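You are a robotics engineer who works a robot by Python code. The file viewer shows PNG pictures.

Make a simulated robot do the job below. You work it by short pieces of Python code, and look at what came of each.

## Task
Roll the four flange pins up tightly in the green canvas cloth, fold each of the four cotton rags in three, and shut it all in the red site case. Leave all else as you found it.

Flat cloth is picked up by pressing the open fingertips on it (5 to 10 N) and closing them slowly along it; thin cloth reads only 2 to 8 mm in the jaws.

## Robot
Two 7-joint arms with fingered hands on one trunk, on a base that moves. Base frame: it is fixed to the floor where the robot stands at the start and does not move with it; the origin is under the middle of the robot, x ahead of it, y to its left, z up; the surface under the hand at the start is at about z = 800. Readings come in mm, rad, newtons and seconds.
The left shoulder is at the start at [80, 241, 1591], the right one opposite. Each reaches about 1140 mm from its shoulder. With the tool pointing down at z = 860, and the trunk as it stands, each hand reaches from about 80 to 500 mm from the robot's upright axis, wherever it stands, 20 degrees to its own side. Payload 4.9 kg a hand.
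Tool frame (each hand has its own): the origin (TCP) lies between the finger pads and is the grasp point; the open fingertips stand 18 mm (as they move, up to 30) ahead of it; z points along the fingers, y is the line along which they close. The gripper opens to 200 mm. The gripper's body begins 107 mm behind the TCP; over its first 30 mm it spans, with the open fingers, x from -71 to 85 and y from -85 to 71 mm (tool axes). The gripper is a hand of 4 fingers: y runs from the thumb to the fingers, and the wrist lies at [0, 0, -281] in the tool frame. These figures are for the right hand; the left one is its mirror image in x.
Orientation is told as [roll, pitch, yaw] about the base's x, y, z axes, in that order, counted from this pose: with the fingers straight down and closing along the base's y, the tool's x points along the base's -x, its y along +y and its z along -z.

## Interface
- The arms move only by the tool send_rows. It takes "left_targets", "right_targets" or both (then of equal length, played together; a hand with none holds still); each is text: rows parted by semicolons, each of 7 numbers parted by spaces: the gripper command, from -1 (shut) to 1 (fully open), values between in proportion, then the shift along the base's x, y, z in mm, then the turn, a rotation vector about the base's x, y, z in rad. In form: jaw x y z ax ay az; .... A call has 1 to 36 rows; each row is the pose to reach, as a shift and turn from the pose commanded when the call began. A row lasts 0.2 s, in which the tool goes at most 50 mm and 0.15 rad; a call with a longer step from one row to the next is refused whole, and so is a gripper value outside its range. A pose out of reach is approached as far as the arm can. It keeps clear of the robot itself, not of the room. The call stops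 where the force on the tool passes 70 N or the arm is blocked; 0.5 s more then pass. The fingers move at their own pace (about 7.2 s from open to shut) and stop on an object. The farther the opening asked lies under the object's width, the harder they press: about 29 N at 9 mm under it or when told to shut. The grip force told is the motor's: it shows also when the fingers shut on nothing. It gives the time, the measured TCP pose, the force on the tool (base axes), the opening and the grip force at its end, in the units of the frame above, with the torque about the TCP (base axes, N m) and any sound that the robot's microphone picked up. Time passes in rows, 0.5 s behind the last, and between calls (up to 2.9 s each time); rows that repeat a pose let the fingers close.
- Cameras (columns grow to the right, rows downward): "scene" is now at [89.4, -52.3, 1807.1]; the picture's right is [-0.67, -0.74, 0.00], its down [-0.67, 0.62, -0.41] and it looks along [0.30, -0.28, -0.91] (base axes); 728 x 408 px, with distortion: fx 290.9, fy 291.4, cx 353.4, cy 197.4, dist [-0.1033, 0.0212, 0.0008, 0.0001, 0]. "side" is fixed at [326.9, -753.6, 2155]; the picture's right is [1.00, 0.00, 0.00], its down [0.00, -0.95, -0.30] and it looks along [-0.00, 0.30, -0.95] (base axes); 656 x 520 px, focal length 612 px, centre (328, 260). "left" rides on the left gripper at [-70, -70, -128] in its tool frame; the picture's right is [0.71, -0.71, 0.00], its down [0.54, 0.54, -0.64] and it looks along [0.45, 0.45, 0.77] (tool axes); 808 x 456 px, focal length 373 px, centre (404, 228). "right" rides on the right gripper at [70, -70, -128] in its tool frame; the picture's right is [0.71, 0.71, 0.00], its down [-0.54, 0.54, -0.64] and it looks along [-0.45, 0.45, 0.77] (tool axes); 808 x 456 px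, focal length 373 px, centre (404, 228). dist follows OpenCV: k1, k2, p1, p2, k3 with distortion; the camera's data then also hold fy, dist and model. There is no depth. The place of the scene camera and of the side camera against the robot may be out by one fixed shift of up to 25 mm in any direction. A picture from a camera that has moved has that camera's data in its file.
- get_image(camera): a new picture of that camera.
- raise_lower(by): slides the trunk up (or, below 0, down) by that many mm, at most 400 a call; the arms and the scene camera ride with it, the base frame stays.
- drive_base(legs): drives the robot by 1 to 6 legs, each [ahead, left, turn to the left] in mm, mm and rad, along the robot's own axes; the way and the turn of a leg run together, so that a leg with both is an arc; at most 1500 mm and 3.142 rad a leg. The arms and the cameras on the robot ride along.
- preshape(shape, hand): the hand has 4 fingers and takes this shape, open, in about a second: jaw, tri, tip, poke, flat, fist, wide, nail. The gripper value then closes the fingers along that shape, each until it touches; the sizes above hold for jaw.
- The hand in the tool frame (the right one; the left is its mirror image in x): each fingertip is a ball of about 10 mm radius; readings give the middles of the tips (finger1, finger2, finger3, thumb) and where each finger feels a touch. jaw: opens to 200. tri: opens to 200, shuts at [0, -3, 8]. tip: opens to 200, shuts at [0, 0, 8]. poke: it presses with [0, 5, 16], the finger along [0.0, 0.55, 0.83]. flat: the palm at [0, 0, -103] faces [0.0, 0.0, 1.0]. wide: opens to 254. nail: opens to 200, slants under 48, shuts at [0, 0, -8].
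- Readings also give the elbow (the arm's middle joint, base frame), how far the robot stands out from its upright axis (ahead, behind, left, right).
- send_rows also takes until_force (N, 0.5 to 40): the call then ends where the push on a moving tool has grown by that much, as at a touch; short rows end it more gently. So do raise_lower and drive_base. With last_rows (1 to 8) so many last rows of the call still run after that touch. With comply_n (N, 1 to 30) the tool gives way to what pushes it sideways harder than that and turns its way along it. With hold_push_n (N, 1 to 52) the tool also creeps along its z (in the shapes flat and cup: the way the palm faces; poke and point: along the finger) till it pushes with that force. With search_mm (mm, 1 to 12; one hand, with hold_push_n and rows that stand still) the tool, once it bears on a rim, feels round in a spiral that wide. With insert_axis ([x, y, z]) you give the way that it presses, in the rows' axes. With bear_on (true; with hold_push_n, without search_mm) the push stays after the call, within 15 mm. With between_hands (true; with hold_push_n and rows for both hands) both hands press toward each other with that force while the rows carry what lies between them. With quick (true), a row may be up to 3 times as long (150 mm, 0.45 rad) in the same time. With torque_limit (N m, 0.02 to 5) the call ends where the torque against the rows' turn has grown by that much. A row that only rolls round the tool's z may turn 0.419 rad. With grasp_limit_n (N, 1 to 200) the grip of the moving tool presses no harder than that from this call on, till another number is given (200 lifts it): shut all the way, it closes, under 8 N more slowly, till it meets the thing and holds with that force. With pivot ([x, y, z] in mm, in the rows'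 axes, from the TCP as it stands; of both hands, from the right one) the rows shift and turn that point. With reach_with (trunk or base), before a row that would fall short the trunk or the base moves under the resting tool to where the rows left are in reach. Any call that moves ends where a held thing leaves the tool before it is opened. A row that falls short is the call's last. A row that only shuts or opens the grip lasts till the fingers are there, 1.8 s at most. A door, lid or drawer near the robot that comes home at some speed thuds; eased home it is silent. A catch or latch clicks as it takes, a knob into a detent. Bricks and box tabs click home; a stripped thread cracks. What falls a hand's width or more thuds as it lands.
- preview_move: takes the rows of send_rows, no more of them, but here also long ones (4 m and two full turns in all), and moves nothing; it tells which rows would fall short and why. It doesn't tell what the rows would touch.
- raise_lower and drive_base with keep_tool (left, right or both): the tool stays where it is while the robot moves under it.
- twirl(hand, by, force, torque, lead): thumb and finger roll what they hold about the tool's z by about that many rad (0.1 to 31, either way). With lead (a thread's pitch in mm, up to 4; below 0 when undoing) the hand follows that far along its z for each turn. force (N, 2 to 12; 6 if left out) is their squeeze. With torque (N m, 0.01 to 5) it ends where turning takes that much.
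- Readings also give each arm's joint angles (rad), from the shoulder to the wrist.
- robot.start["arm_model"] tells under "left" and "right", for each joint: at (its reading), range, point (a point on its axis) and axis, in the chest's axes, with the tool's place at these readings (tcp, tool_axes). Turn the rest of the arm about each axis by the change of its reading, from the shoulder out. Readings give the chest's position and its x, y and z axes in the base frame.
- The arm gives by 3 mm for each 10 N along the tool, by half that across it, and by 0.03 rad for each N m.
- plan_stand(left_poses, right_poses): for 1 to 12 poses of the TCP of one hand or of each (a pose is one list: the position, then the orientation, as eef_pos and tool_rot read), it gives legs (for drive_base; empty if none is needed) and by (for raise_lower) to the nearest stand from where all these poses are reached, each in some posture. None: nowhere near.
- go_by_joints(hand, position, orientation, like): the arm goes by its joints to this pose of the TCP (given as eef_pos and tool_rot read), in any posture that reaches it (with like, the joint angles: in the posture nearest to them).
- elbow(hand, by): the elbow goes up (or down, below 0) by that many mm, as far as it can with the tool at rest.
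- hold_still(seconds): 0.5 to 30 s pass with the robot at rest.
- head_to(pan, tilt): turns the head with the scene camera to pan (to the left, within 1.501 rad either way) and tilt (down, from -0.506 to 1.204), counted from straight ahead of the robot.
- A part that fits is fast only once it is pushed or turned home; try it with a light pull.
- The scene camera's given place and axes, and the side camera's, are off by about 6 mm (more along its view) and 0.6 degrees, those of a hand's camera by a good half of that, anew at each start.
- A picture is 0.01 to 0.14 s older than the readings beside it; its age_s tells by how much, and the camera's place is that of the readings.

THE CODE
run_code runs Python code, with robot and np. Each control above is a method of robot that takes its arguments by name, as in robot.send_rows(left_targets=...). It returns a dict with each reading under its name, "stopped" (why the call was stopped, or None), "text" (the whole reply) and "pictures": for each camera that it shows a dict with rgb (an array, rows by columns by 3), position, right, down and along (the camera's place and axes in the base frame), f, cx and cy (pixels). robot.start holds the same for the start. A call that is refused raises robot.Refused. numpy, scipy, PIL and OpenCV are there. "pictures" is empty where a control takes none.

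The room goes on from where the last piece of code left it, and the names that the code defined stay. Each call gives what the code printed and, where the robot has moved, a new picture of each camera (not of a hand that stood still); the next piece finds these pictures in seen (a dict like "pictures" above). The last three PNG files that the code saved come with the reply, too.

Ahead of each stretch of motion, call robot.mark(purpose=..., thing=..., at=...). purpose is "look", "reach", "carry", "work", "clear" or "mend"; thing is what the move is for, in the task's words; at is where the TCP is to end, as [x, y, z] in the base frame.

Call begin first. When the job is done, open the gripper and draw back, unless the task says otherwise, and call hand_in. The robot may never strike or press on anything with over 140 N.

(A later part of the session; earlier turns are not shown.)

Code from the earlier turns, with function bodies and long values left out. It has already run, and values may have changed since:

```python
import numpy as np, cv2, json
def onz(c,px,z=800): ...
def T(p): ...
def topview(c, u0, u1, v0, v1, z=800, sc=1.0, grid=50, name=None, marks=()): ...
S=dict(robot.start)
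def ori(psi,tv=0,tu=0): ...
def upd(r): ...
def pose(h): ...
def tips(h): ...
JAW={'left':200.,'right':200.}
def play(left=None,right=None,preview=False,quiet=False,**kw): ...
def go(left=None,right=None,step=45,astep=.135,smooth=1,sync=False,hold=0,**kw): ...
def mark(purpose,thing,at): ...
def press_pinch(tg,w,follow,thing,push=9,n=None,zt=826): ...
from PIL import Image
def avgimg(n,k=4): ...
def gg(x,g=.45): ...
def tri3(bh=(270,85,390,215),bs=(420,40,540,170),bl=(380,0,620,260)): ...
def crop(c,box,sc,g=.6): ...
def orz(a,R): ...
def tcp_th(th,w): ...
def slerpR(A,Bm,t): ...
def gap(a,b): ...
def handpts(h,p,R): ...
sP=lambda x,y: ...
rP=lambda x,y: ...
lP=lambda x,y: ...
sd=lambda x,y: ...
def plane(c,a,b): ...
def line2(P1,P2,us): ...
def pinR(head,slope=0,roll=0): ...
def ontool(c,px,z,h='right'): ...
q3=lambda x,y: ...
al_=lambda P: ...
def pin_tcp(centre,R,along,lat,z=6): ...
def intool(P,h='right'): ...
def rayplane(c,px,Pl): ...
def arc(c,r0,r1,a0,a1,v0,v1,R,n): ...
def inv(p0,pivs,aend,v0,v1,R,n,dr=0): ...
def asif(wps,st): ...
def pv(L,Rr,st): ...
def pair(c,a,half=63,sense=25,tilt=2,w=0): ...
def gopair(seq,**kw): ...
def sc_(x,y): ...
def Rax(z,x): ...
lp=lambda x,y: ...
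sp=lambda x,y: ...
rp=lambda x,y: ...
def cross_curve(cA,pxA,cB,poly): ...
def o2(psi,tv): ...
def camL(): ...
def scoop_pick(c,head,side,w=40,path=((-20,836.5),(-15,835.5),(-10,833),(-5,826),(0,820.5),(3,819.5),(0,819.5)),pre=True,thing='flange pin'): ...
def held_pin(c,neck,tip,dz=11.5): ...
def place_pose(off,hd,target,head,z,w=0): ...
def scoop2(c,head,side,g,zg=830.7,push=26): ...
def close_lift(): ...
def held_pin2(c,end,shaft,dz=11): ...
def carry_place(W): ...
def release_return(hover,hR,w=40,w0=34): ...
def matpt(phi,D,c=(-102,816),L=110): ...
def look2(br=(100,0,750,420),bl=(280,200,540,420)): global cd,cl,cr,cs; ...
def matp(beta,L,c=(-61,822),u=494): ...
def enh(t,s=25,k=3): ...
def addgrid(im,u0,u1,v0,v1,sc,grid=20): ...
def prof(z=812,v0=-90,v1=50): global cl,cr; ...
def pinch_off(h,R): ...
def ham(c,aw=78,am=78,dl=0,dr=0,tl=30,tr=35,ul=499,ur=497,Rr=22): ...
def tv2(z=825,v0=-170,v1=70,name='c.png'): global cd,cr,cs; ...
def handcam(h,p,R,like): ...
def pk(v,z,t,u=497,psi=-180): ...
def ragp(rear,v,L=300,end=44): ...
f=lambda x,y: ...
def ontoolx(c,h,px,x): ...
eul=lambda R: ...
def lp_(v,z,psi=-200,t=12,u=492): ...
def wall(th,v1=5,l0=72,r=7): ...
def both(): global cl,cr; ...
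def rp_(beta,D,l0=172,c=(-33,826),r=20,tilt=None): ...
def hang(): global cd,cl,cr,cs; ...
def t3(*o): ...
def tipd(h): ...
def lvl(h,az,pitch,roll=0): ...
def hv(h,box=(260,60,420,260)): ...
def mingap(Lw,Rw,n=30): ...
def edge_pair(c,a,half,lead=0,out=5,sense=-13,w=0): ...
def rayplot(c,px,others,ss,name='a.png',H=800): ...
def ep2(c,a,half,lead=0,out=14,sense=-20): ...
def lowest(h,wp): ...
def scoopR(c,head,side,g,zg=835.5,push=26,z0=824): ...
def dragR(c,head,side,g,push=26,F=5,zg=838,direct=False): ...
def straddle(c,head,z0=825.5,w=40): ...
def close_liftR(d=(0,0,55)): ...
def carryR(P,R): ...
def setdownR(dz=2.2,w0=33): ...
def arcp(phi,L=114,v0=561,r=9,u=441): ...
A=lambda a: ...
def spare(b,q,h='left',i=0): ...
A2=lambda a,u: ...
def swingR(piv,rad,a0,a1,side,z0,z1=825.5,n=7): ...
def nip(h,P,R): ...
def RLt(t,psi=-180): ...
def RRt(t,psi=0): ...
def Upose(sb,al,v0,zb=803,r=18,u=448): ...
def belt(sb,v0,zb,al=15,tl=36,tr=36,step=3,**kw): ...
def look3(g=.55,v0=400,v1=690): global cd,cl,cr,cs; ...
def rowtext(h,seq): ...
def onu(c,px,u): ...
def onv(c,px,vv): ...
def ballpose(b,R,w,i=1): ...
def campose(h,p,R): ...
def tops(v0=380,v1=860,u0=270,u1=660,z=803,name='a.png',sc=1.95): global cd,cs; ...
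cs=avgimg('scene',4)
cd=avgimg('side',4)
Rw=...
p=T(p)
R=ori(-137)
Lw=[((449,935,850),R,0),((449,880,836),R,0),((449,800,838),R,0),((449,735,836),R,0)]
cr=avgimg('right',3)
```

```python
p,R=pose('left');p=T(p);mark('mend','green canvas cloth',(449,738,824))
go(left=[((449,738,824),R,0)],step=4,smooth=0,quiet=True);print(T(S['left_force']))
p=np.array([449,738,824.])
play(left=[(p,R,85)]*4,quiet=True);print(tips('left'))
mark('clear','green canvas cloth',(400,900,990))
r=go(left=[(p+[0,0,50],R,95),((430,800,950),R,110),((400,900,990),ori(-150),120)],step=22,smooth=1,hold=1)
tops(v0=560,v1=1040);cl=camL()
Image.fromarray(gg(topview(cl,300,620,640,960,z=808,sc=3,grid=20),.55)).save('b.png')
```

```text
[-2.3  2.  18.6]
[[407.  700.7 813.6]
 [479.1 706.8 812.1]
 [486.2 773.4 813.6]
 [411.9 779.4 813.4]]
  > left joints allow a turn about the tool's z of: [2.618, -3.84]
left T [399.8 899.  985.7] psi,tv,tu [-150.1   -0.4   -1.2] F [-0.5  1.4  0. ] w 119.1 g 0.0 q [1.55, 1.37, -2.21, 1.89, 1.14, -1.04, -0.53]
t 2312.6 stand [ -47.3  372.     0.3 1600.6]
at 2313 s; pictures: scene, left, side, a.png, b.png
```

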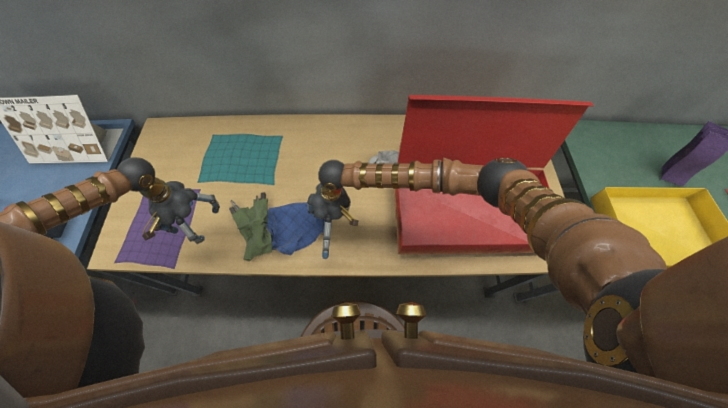

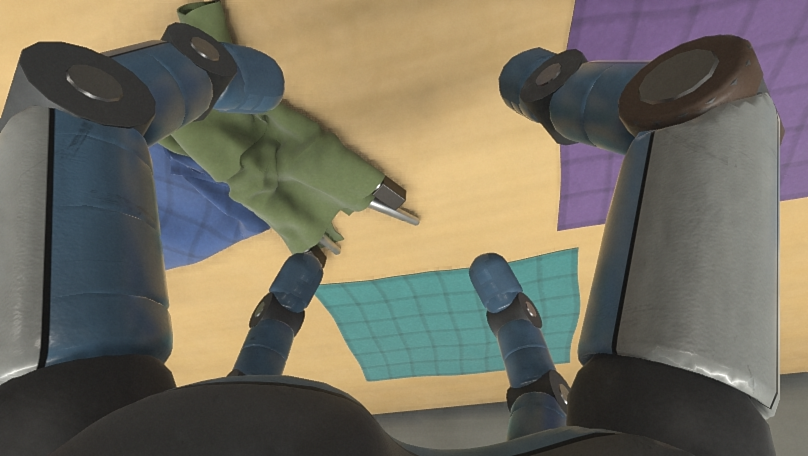

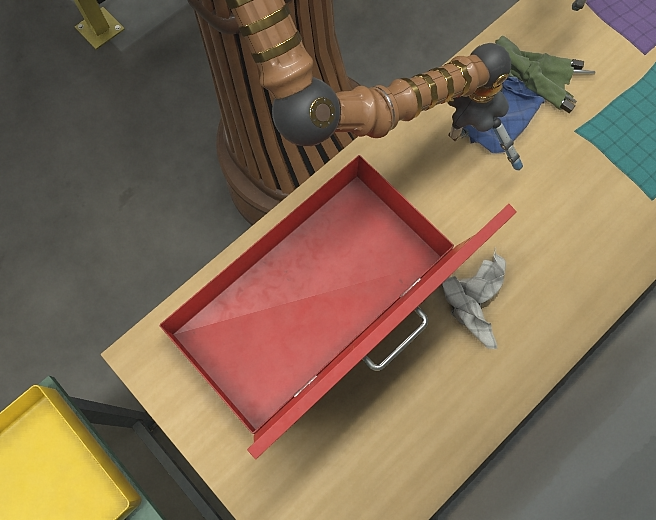

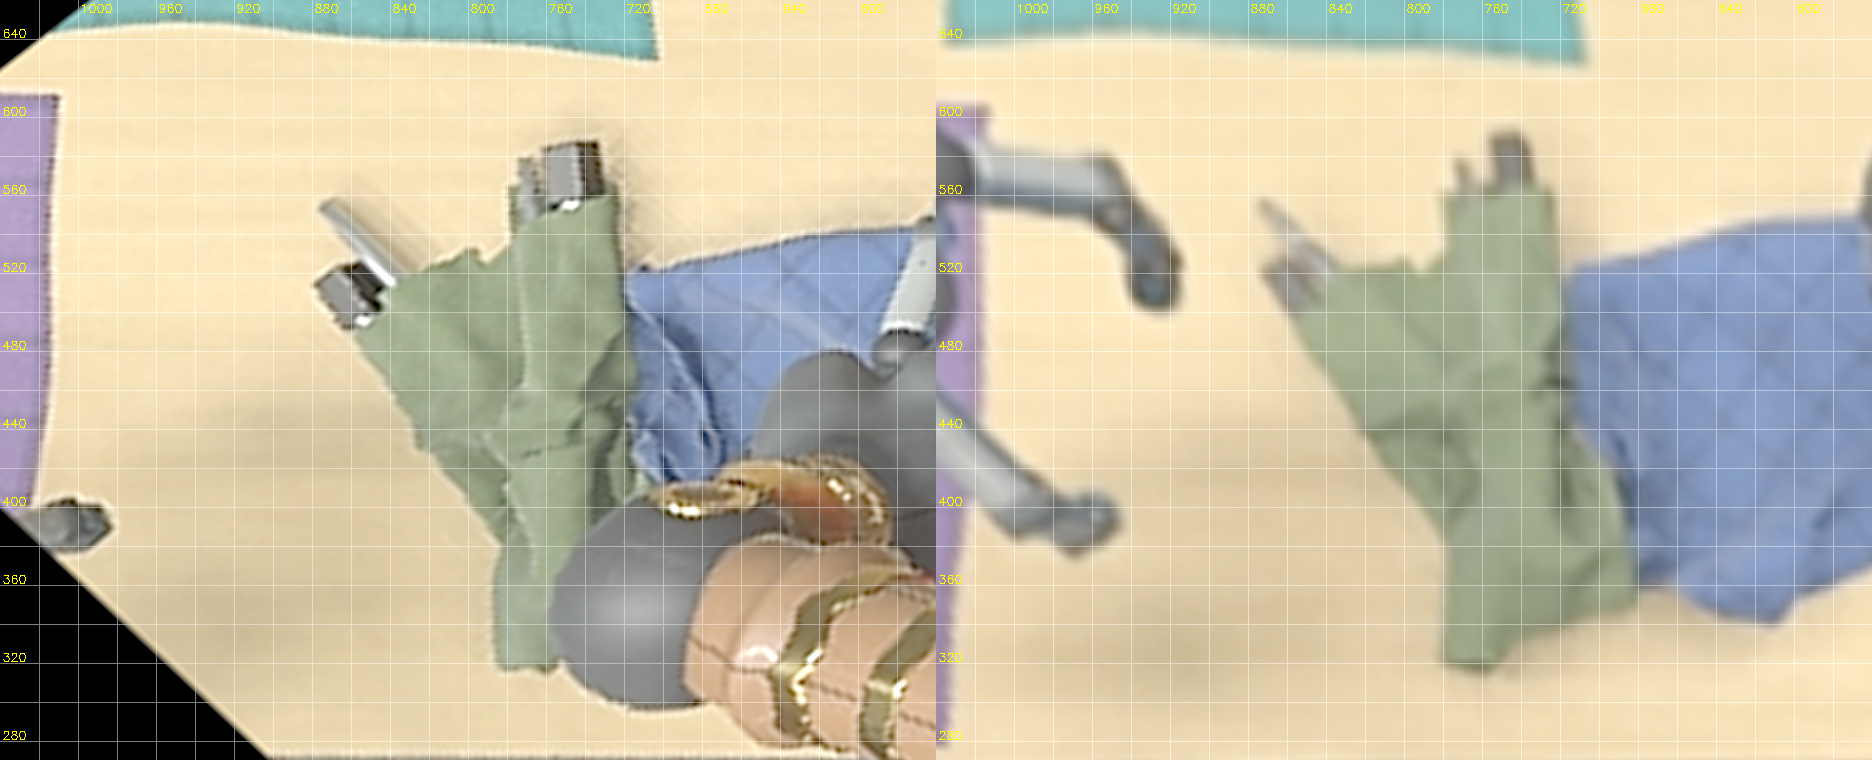

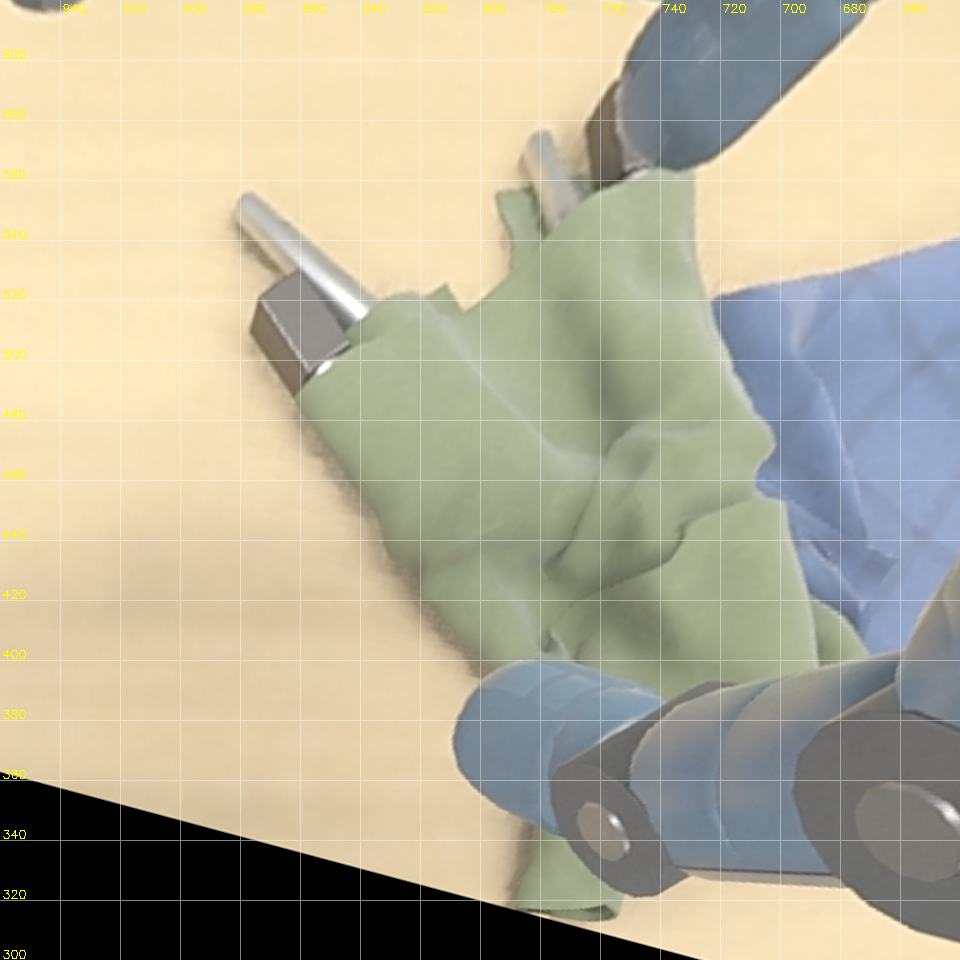

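```python
upd(robot.preshape(shape='tip',hand='left'));JAW['left']=200
mark('mend','green canvas cloth',(338,768,850))
r=go(left=[((360,820,930),ori(-160),60),((338,768,860),ori(-165),60)],step=7.5,astep=.05,hold=3)
cl=camL();Image.fromarray(gg(topview(cl,270,450,680,860,z=806,sc=5,grid=10),.55)).save('b.png');print(tips('left'))
```

```text
> left_mean force: [0.83, 0.49, -0.64]
  > right_mean force: [-0.06, 0.01, -0.32]
  > left joints allow a turn about the tool's z of: [2.793, -3.84]
left T [338.5 768.6 860.5] psi,tv,tu [-164.9    0.1   -0. ] F [ 0.2  0.9 -0.6] w 58.8 g 0.0 q [1.47, 1.14, -2.44, 1.89, 0.76, -1.02, -0.44]
t 2319.9 stand [ -47.3  372.     0.3 1600.6]
[[196.9 730.6 873.7]
 [348.9 730.1 852.6]
 [479.3 805.9 872.2]
 [328.7 807.8 852.7]]
at 2320 s; pictures: scene, left, side, b.png
```

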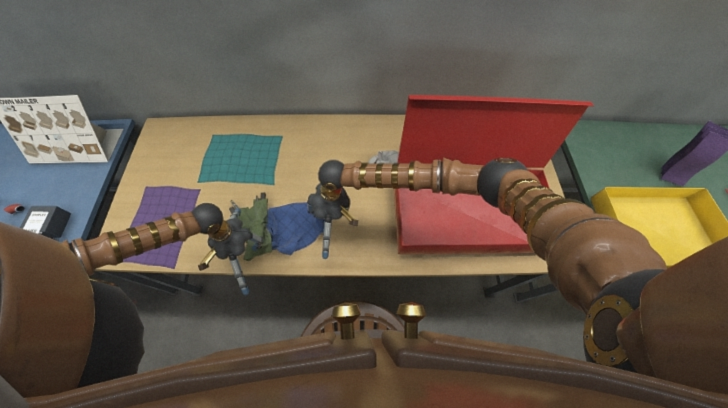

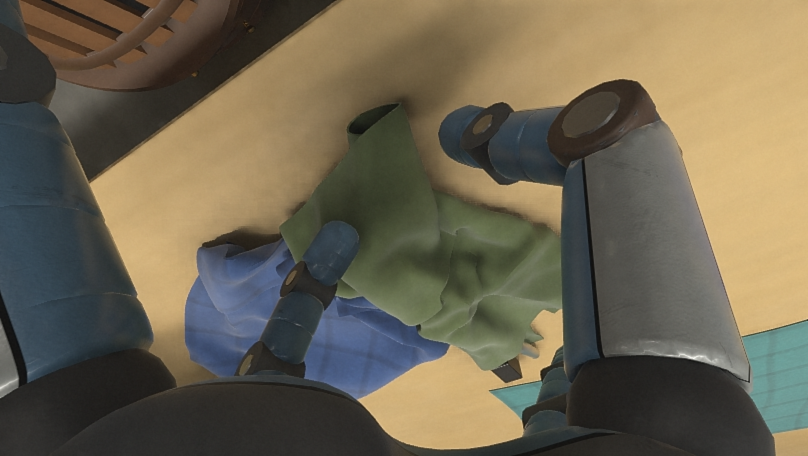

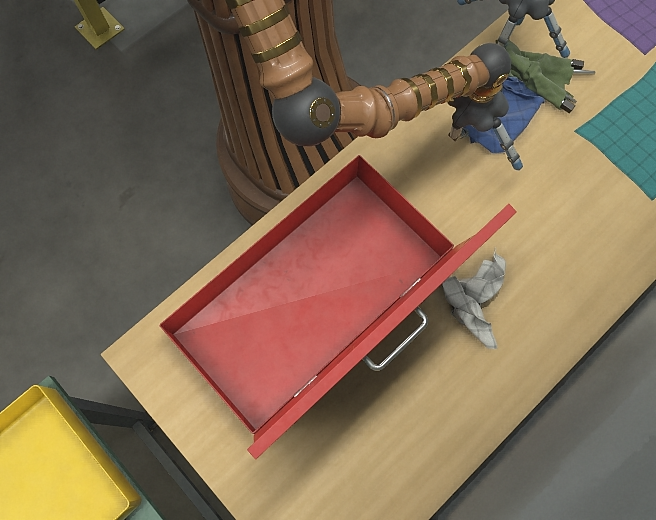

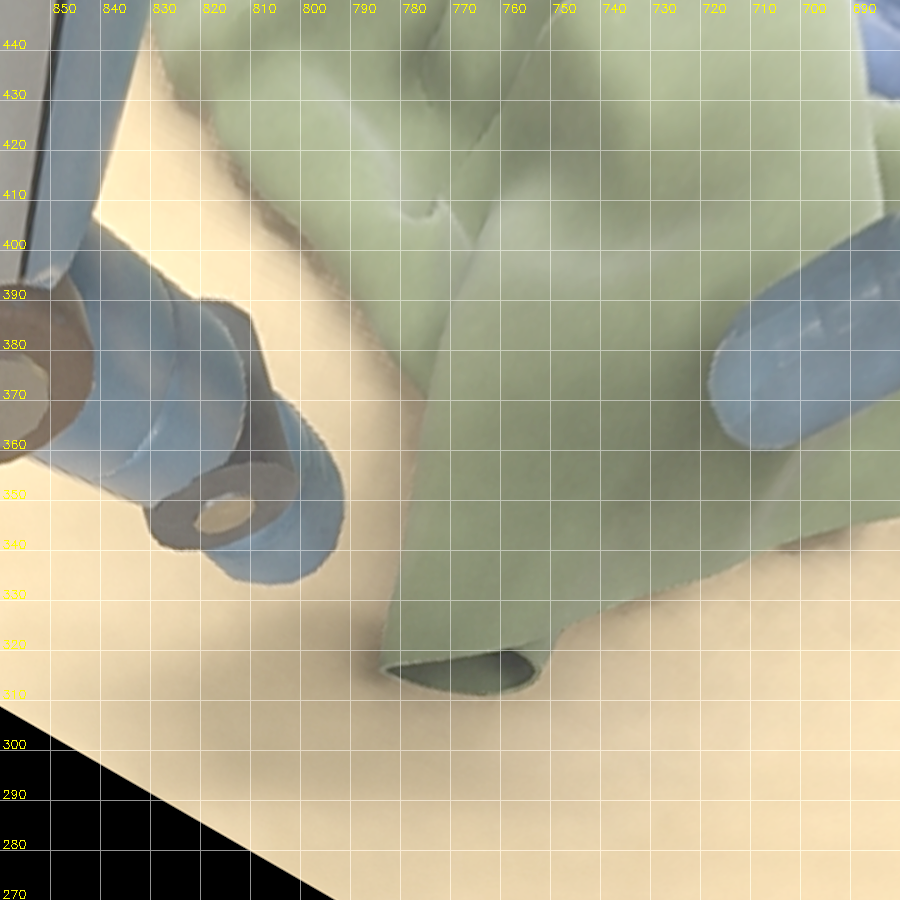

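```python
R=ori(-172,-15,0)
r=press_pinch({'left':((336,762),R,(0,0))},54,0,'green canvas cloth',push=8,zt=826)
p=T(pose('left')[0]);mark('mend','green canvas cloth',(300,775,915))
r=go(left=[(p+[-2,0,15],R,0),((305,770,880),ori(-172,-5,0),0),((290,775,925),ori(-172,0,0),0)],step=9,hold=2,grasp_limit_n=20)
print(tipd('left'));tops(v0=560,v1=1040);cl=camL();Image.fromarray(gg(cl['rgb'],.55)).save('b.png')
```

```text
{'left': (np.float64(820.5), np.float64(8.2))}
  > left_mean force: [-0.71, 0.19, 8.79]
  > left_touch: [-, -, -, [-6.6, -14.1, 20.9]]
  > right_mean force: [-0.08, -0.07, -0.59]
  > left joints allow a turn about the tool's z of: [2.443, -3.665]
left T [337.5 760.6 822.4] psi,tv,tu [-172.   -15.3    0. ] F [-0.2 -0.5  8.4] w 0.0 g 6.7 q [1.67, 1.04, -2.56, 1.88, 0.33, -0.84, -0.47]
t 2328.0 stand [ -47.3  372.     0.3 1601.4]
left [[-115.1, -0.5, 6.5], [1.2, 8.6, 10.1], [116.4, -0.8, 5.6], [0.2, -10.7, 10.1]]
  > left_mean force: [0.01, -0.04, -3.19]
  > right_mean force: [0.16, 0.25, -1.48]
  > left joints allow a turn about the tool's z of: [2.618, -3.84]
left T [290.3 776.6 922. ] psi,tv,tu [-172.2    0.2    0.3] F [-0.1 -0.1 -3.3] w 0.0 g 19.9 q [1.57, 1.26, -2.48, 2.11, 0.74, -1.06, -0.52]
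t 2331.9 stand [ -47.3  372.     0.3 1600.4]
19.3
at 2332 s; pictures: scene, left, side, a.png, b.png
```

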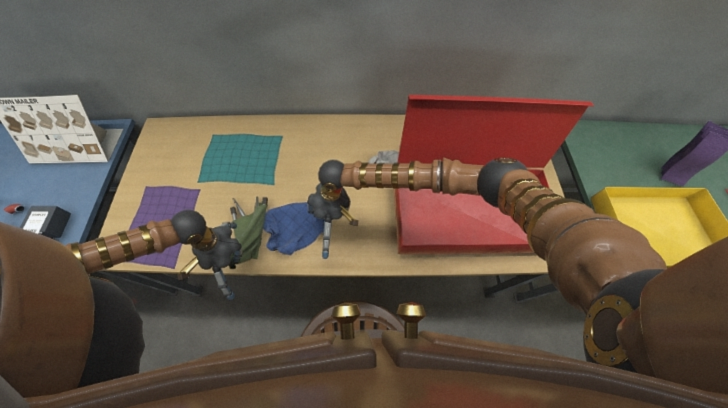

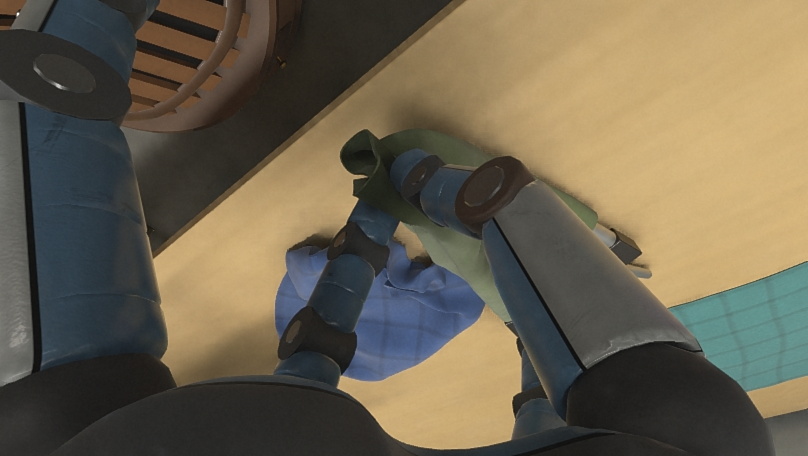

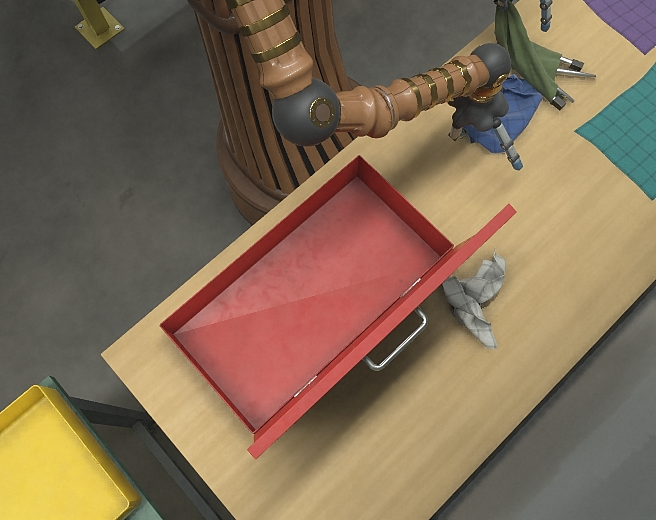

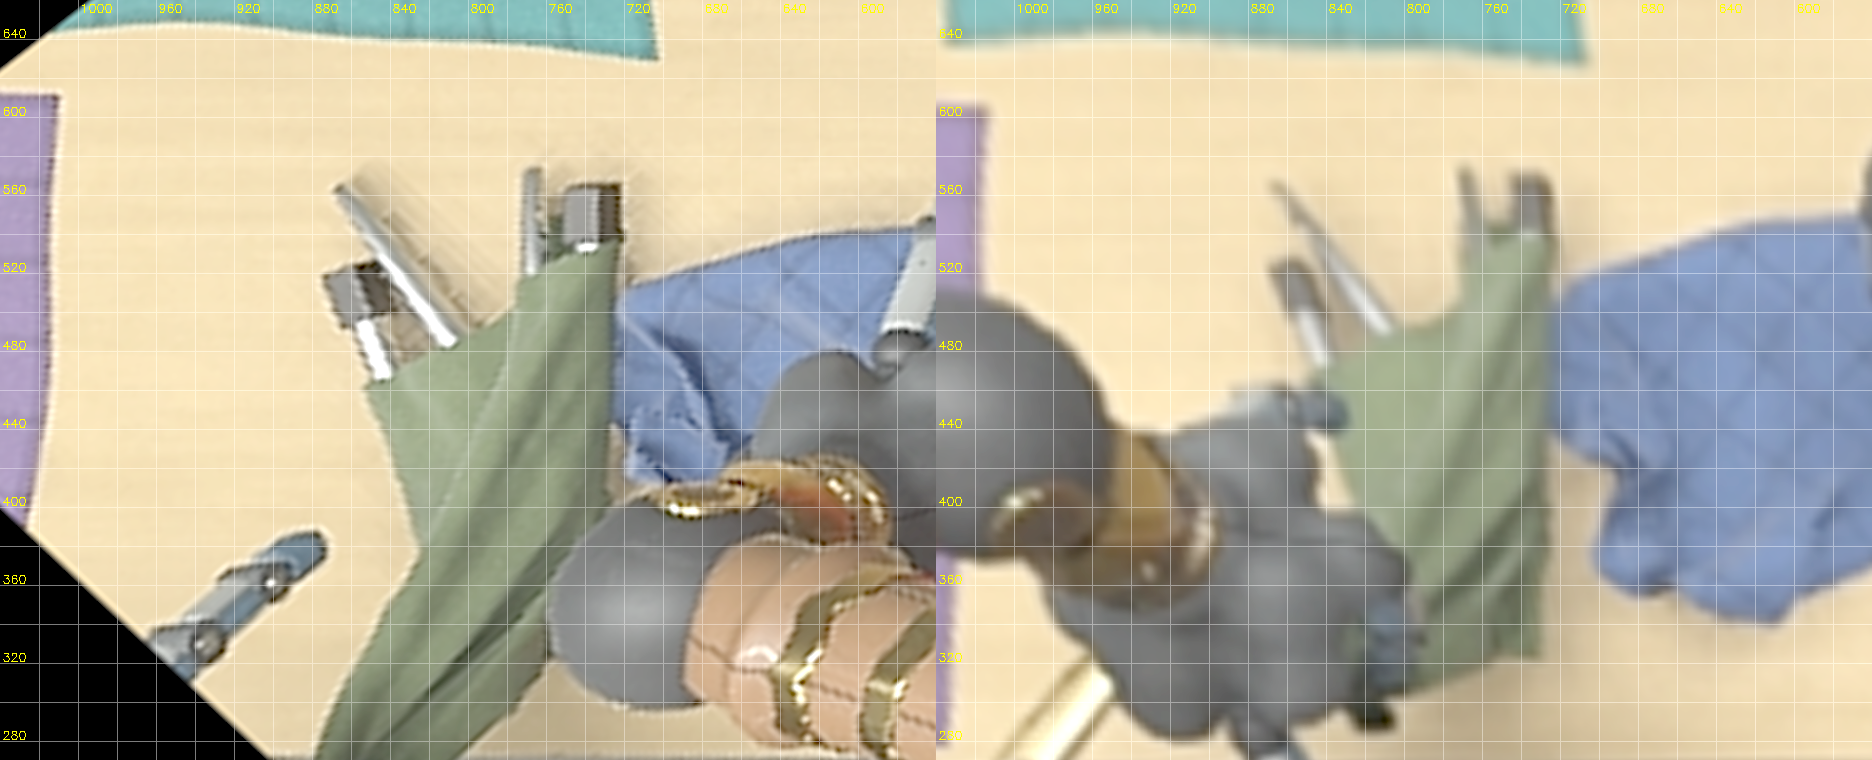

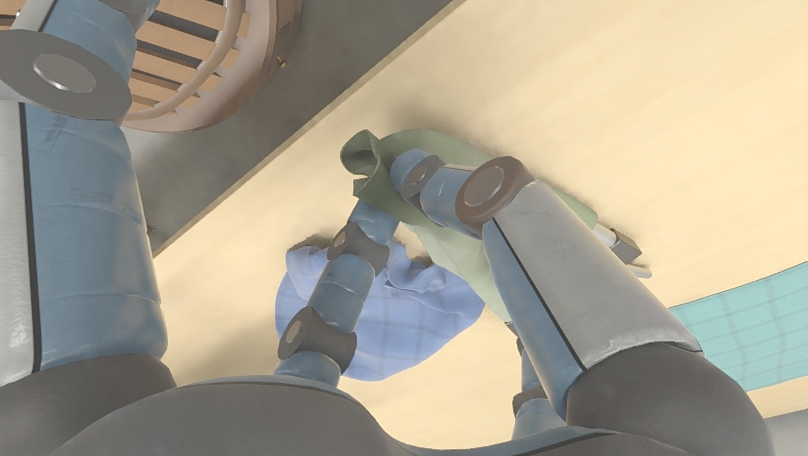

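```python
mark('mend','green canvas cloth',(275,790,1010))
r=go(left=[((275,790,1010),ori(-172,0,0),0)],step=7,hold=2)
print(tipd('left'));tops(v0=560,v1=1040);cl=camL();Image.fromarray(gg(cl['rgb'],.55)).save('b.png')
```

```text
> left_mean force: [-0.18, 0.91, -3.04]
  > right_mean force: [0.39, 0.52, -0.41]
  > left joints allow a turn about the tool's z of: [2.618, -3.665]
left T [ 274.6  789.9 1010.6] psi,tv,tu [-171.7    0.2    0.1] F [-0.8  0.5 -3. ] w 0.0 g 19.6 q [1.63, 1.41, -2.41, 2.3, 0.83, -1.12, -0.52]
t 2335.4 stand [ -47.3  372.     0.3 1601.1]
20.3
at 2336 s; pictures: scene, left, side, a.png, b.png
```

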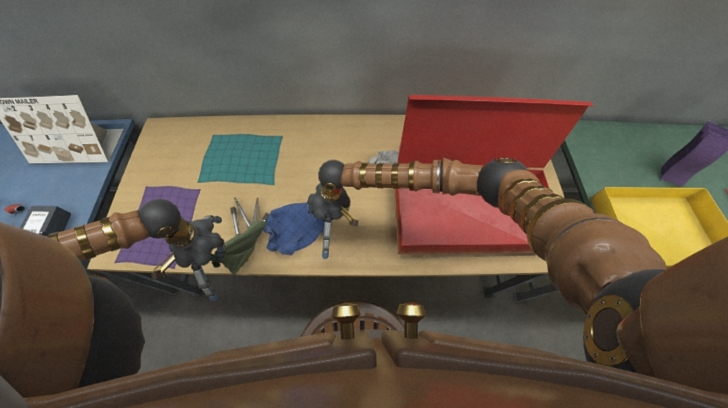

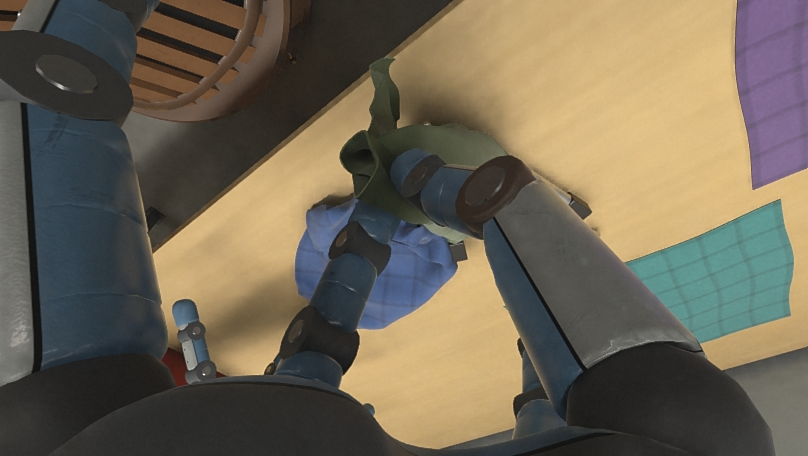

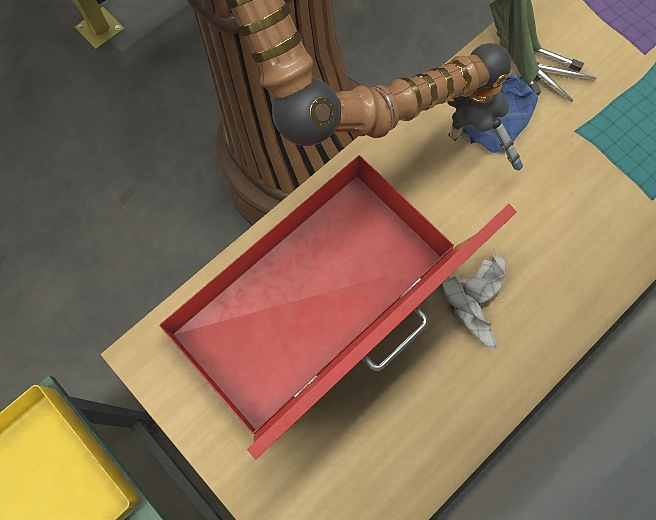

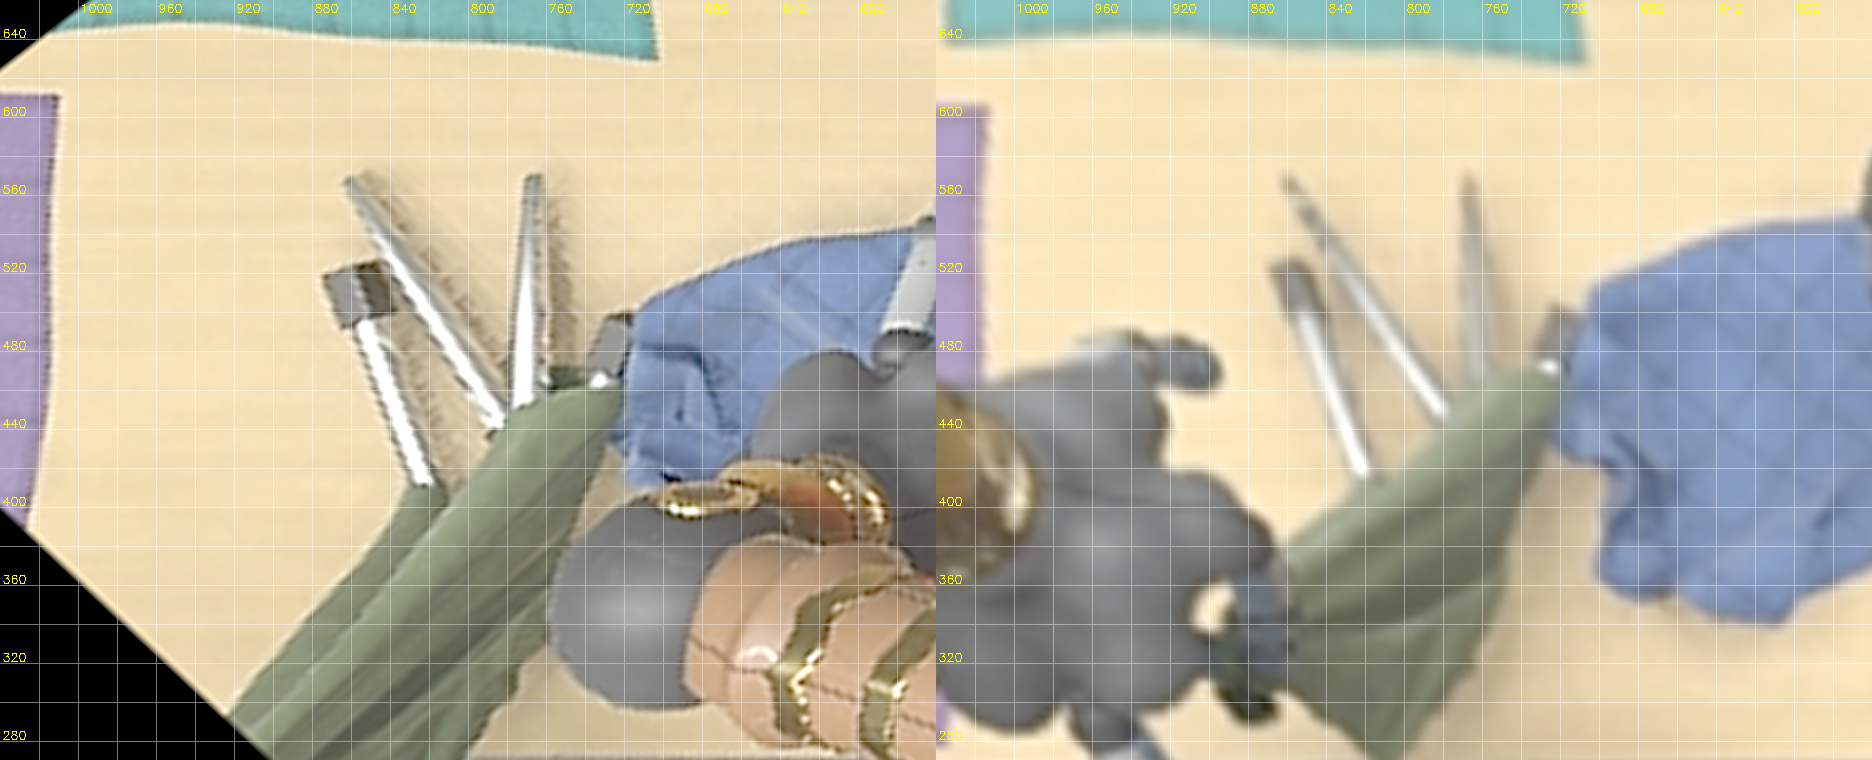

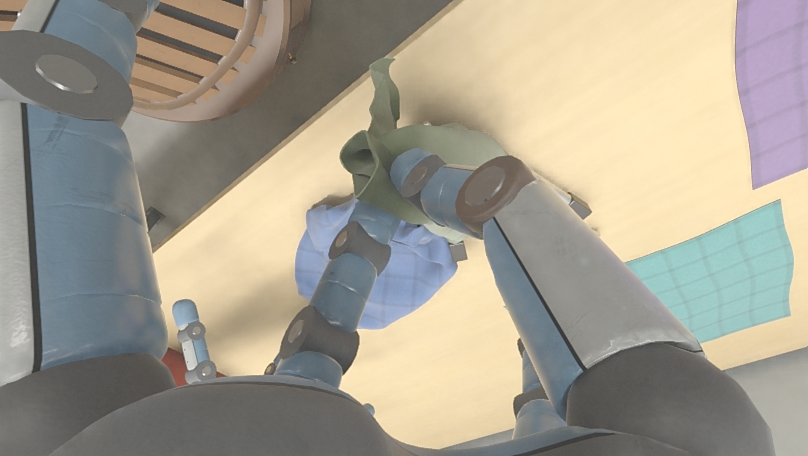

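```python
mark('mend','flange pin',(492,705,870))
Lw=[((300,800,950),ori(-172,0,-5),0)]
Rw=[((480,600,900),RRt(15),14),((488,700,872),RRt(20),14)]
print(min(mingap(Lw,Rw)))
r=go(left=Lw,right=Rw,step=20,hold=2)
tops(v0=560,v1=1040);cr=avgimg('right',3);Image.fromarray(gg(topview(cr,380,580,660,860,z=815,sc=4.5,grid=10),.55)).save('b.png');print(tips('right'))
go(left=[((250,860,990),ori(-172,5,-5),0),((200,930,1040),ori(-172,10,-5),0)],preview=True)
```

```text
Traceback (most recent call last):
  File "code513", line 4, in <module>
    print(min(mingap(Lw,Rw)))
              ~~~~~~^^^^^^^
  File "code385", line 4, in mingap
    q={h:sample(Ls[h],m,n,1) for h in Ls}
         ~~~~~~^^^^^^^^^^^^^
  File "code6", line 40, in sample
    P=np.array([np.interp(t,cs,[l[0][i] for l in L]) for i in range(3)]).T
                ~~~~~~~~~^^^^^^^^^^^^^^^^^^^^^^^^^^^
ValueError: fp and xp are not of the same length.
at 2336 s; pictures: none, as the robot has not moved
```

```python
mark('mend','flange pin',(488,700,872))
Lw=[((288,795,980),ori(-172,0,-3),0),((300,800,950),ori(-172,0,-5),0)]
Rw=[((480,600,900),RRt(15),14),((488,700,872),RRt(20),14)]
g=min(mingap(Lw,Rw));print(g);assert g[0]>45
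r=go(left=Lw,right=Rw,sync=True,step=20,hold=2)
tops(v0=560,v1=1040);cr=avgimg('right',3);Image.fromarray(gg(topview(cr,380,580,660,860,z=815,sc=4.5,grid=10),.55)).save('b.png');print(tips('right'))
go(left=[((250,860,990),ori(-172,5,-5),0),((200,930,1040),ori(-172,10,-5),0)],preview=True)
```

```text
(104, 225)
  > left_mean force: [0.38, 1.64, -1.05]
  > right_mean force: [-1.04, 1.4, -0.31]
  > left joints allow a turn about the tool's z of: [2.443, -3.84]
  > right joints allow a turn about the tool's z of: [3.665, -2.793]
left T [299.3 799.9 949.5] psi,tv,tu [-172.2   -0.    -5.4] F [-1.2  1.2 -0.9] w 0.0 g 9.4 q [1.61, 1.35, -2.43, 2.1, 0.92, -0.95, -0.67]
right T [488.1 700.4 872. ] psi,tv,tu [ 0.3 -0.1 19.8] F [-1.9  0.4 -0.2] w 14.3 g 0.0 q [-0.22, 0.84, -1.52, 0.98, 1.03, -0.88, -0.33]
t 2340.0 stand [ -47.3  372.     0.3 1600.6]
[[341.8 695.2 884.4]
 [488.4 719.1 869.6]
 [634.3 697.9 884.4]
 [488.6 688.  860.1]]
every row is in reach
left fingertips at the last pose, as now bent (base frame): [[727.0, 563.0, 1054.0], [809.0, 484.0, 1030.0], [901.0, 419.0, 1013.0], [821.0, 500.0, 1029.0]]
at 2340 s; pictures: scene, right, left, side, a.png, b.png
```

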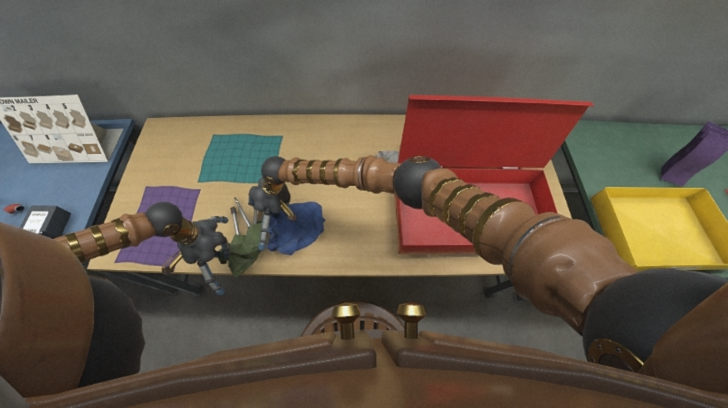

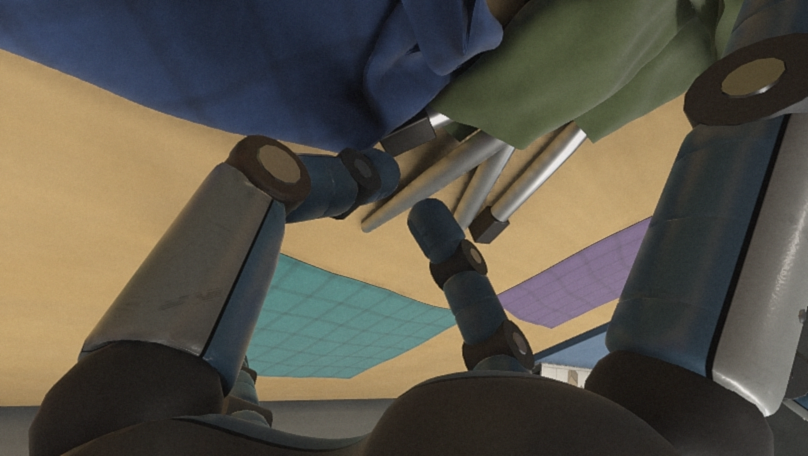

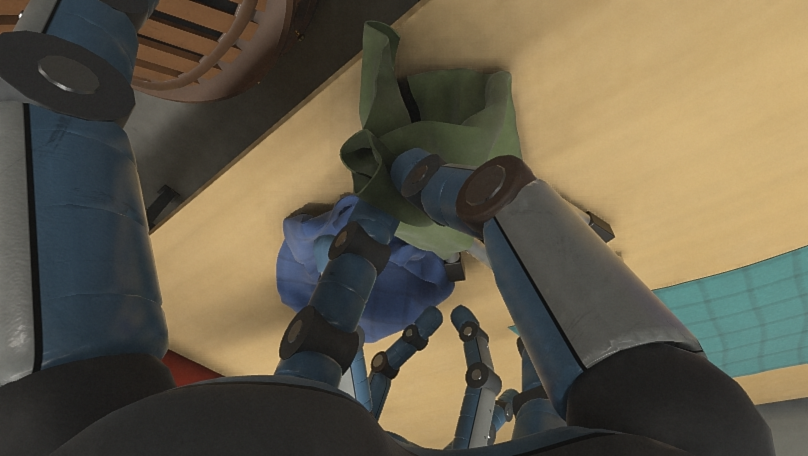

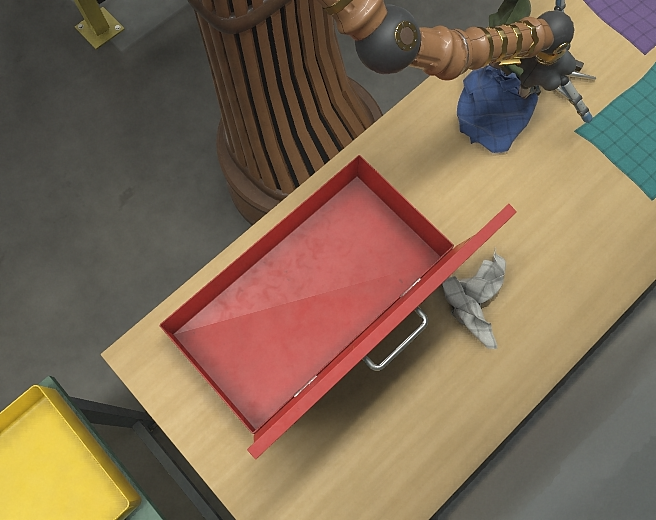

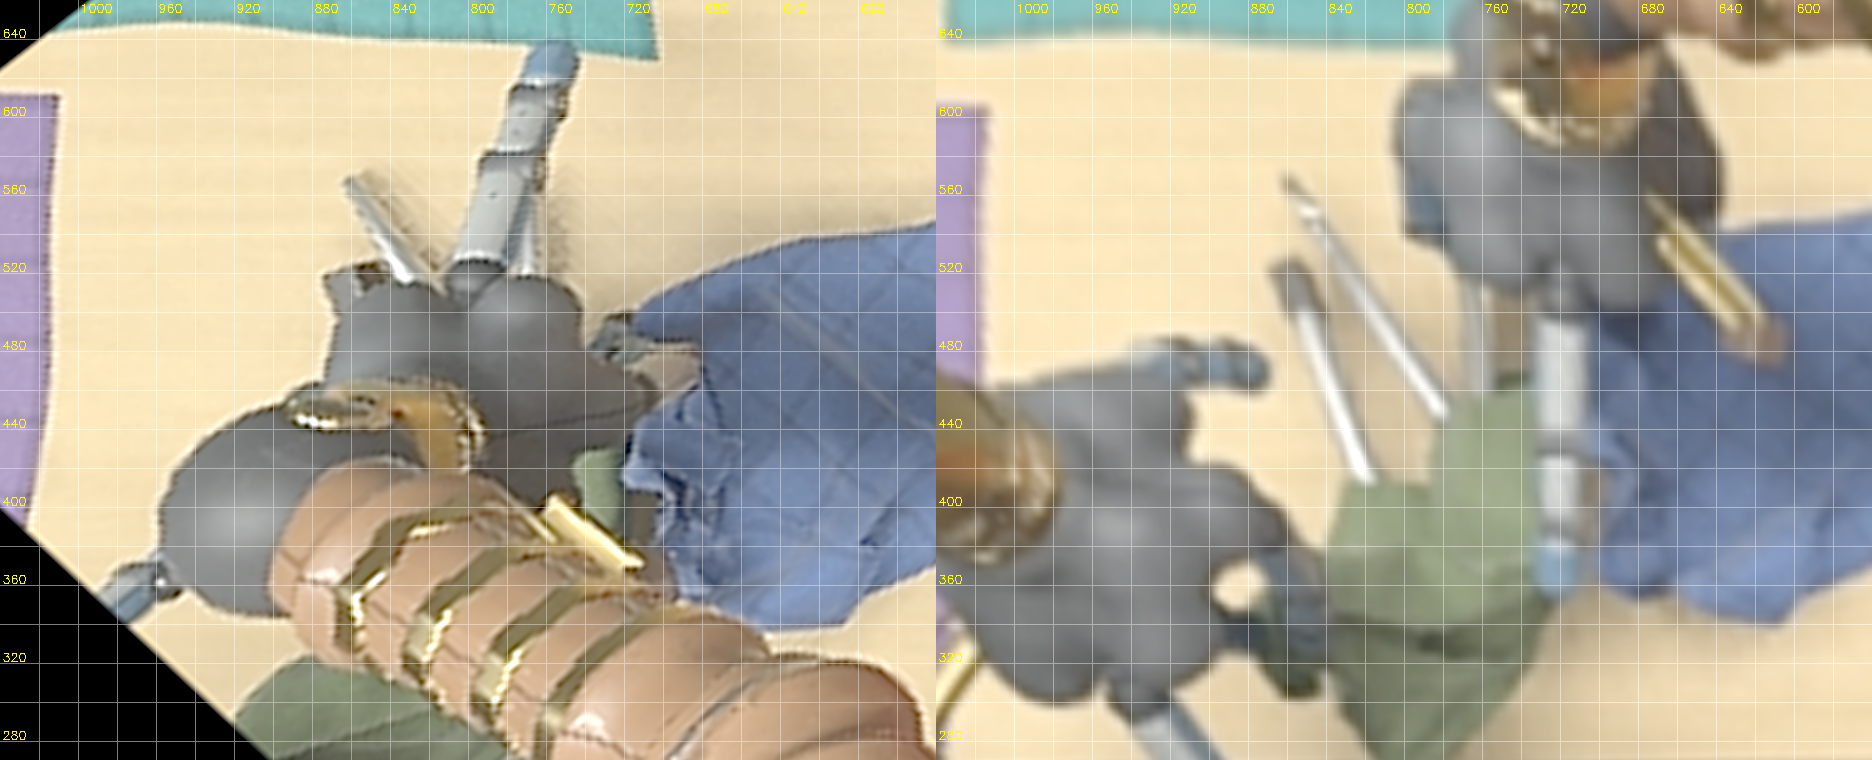

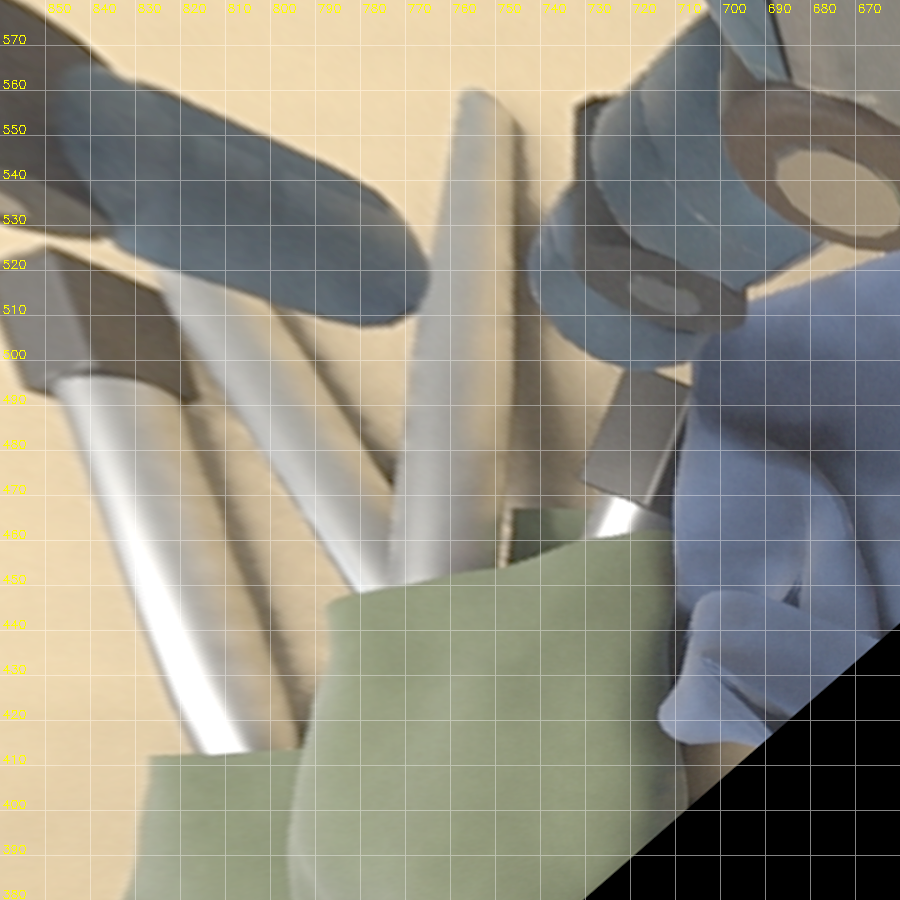

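```python
cl=camL();t3((cl,(455,271)),(cr,(408,136)));t3((cl,(599,228)),(cr,(488,226)))
for z in (815,820,825,830): print(T(onz(cr,(410,139),z)).round(),T(onz(cl,(455,271),z)).round())
Image.fromarray(np.hstack([crop(cl,(420,235,500,305),10,.45)[:700],crop(cr,(370,100,450,170),10,.45)[:700]])).save('a.png')
```

```text
[486. 722. 811.] [2.4, 2.4]
[514. 862. 803.] [1.6, 1.6]
[483. 720. 815.] [486. 725. 815.]
[481. 716. 820.] [481. 727. 820.]
[479. 712. 825.] [475. 730. 825.]
[477. 707. 830.] [470. 733. 830.]
at 2340 s; pictures: a.png
```

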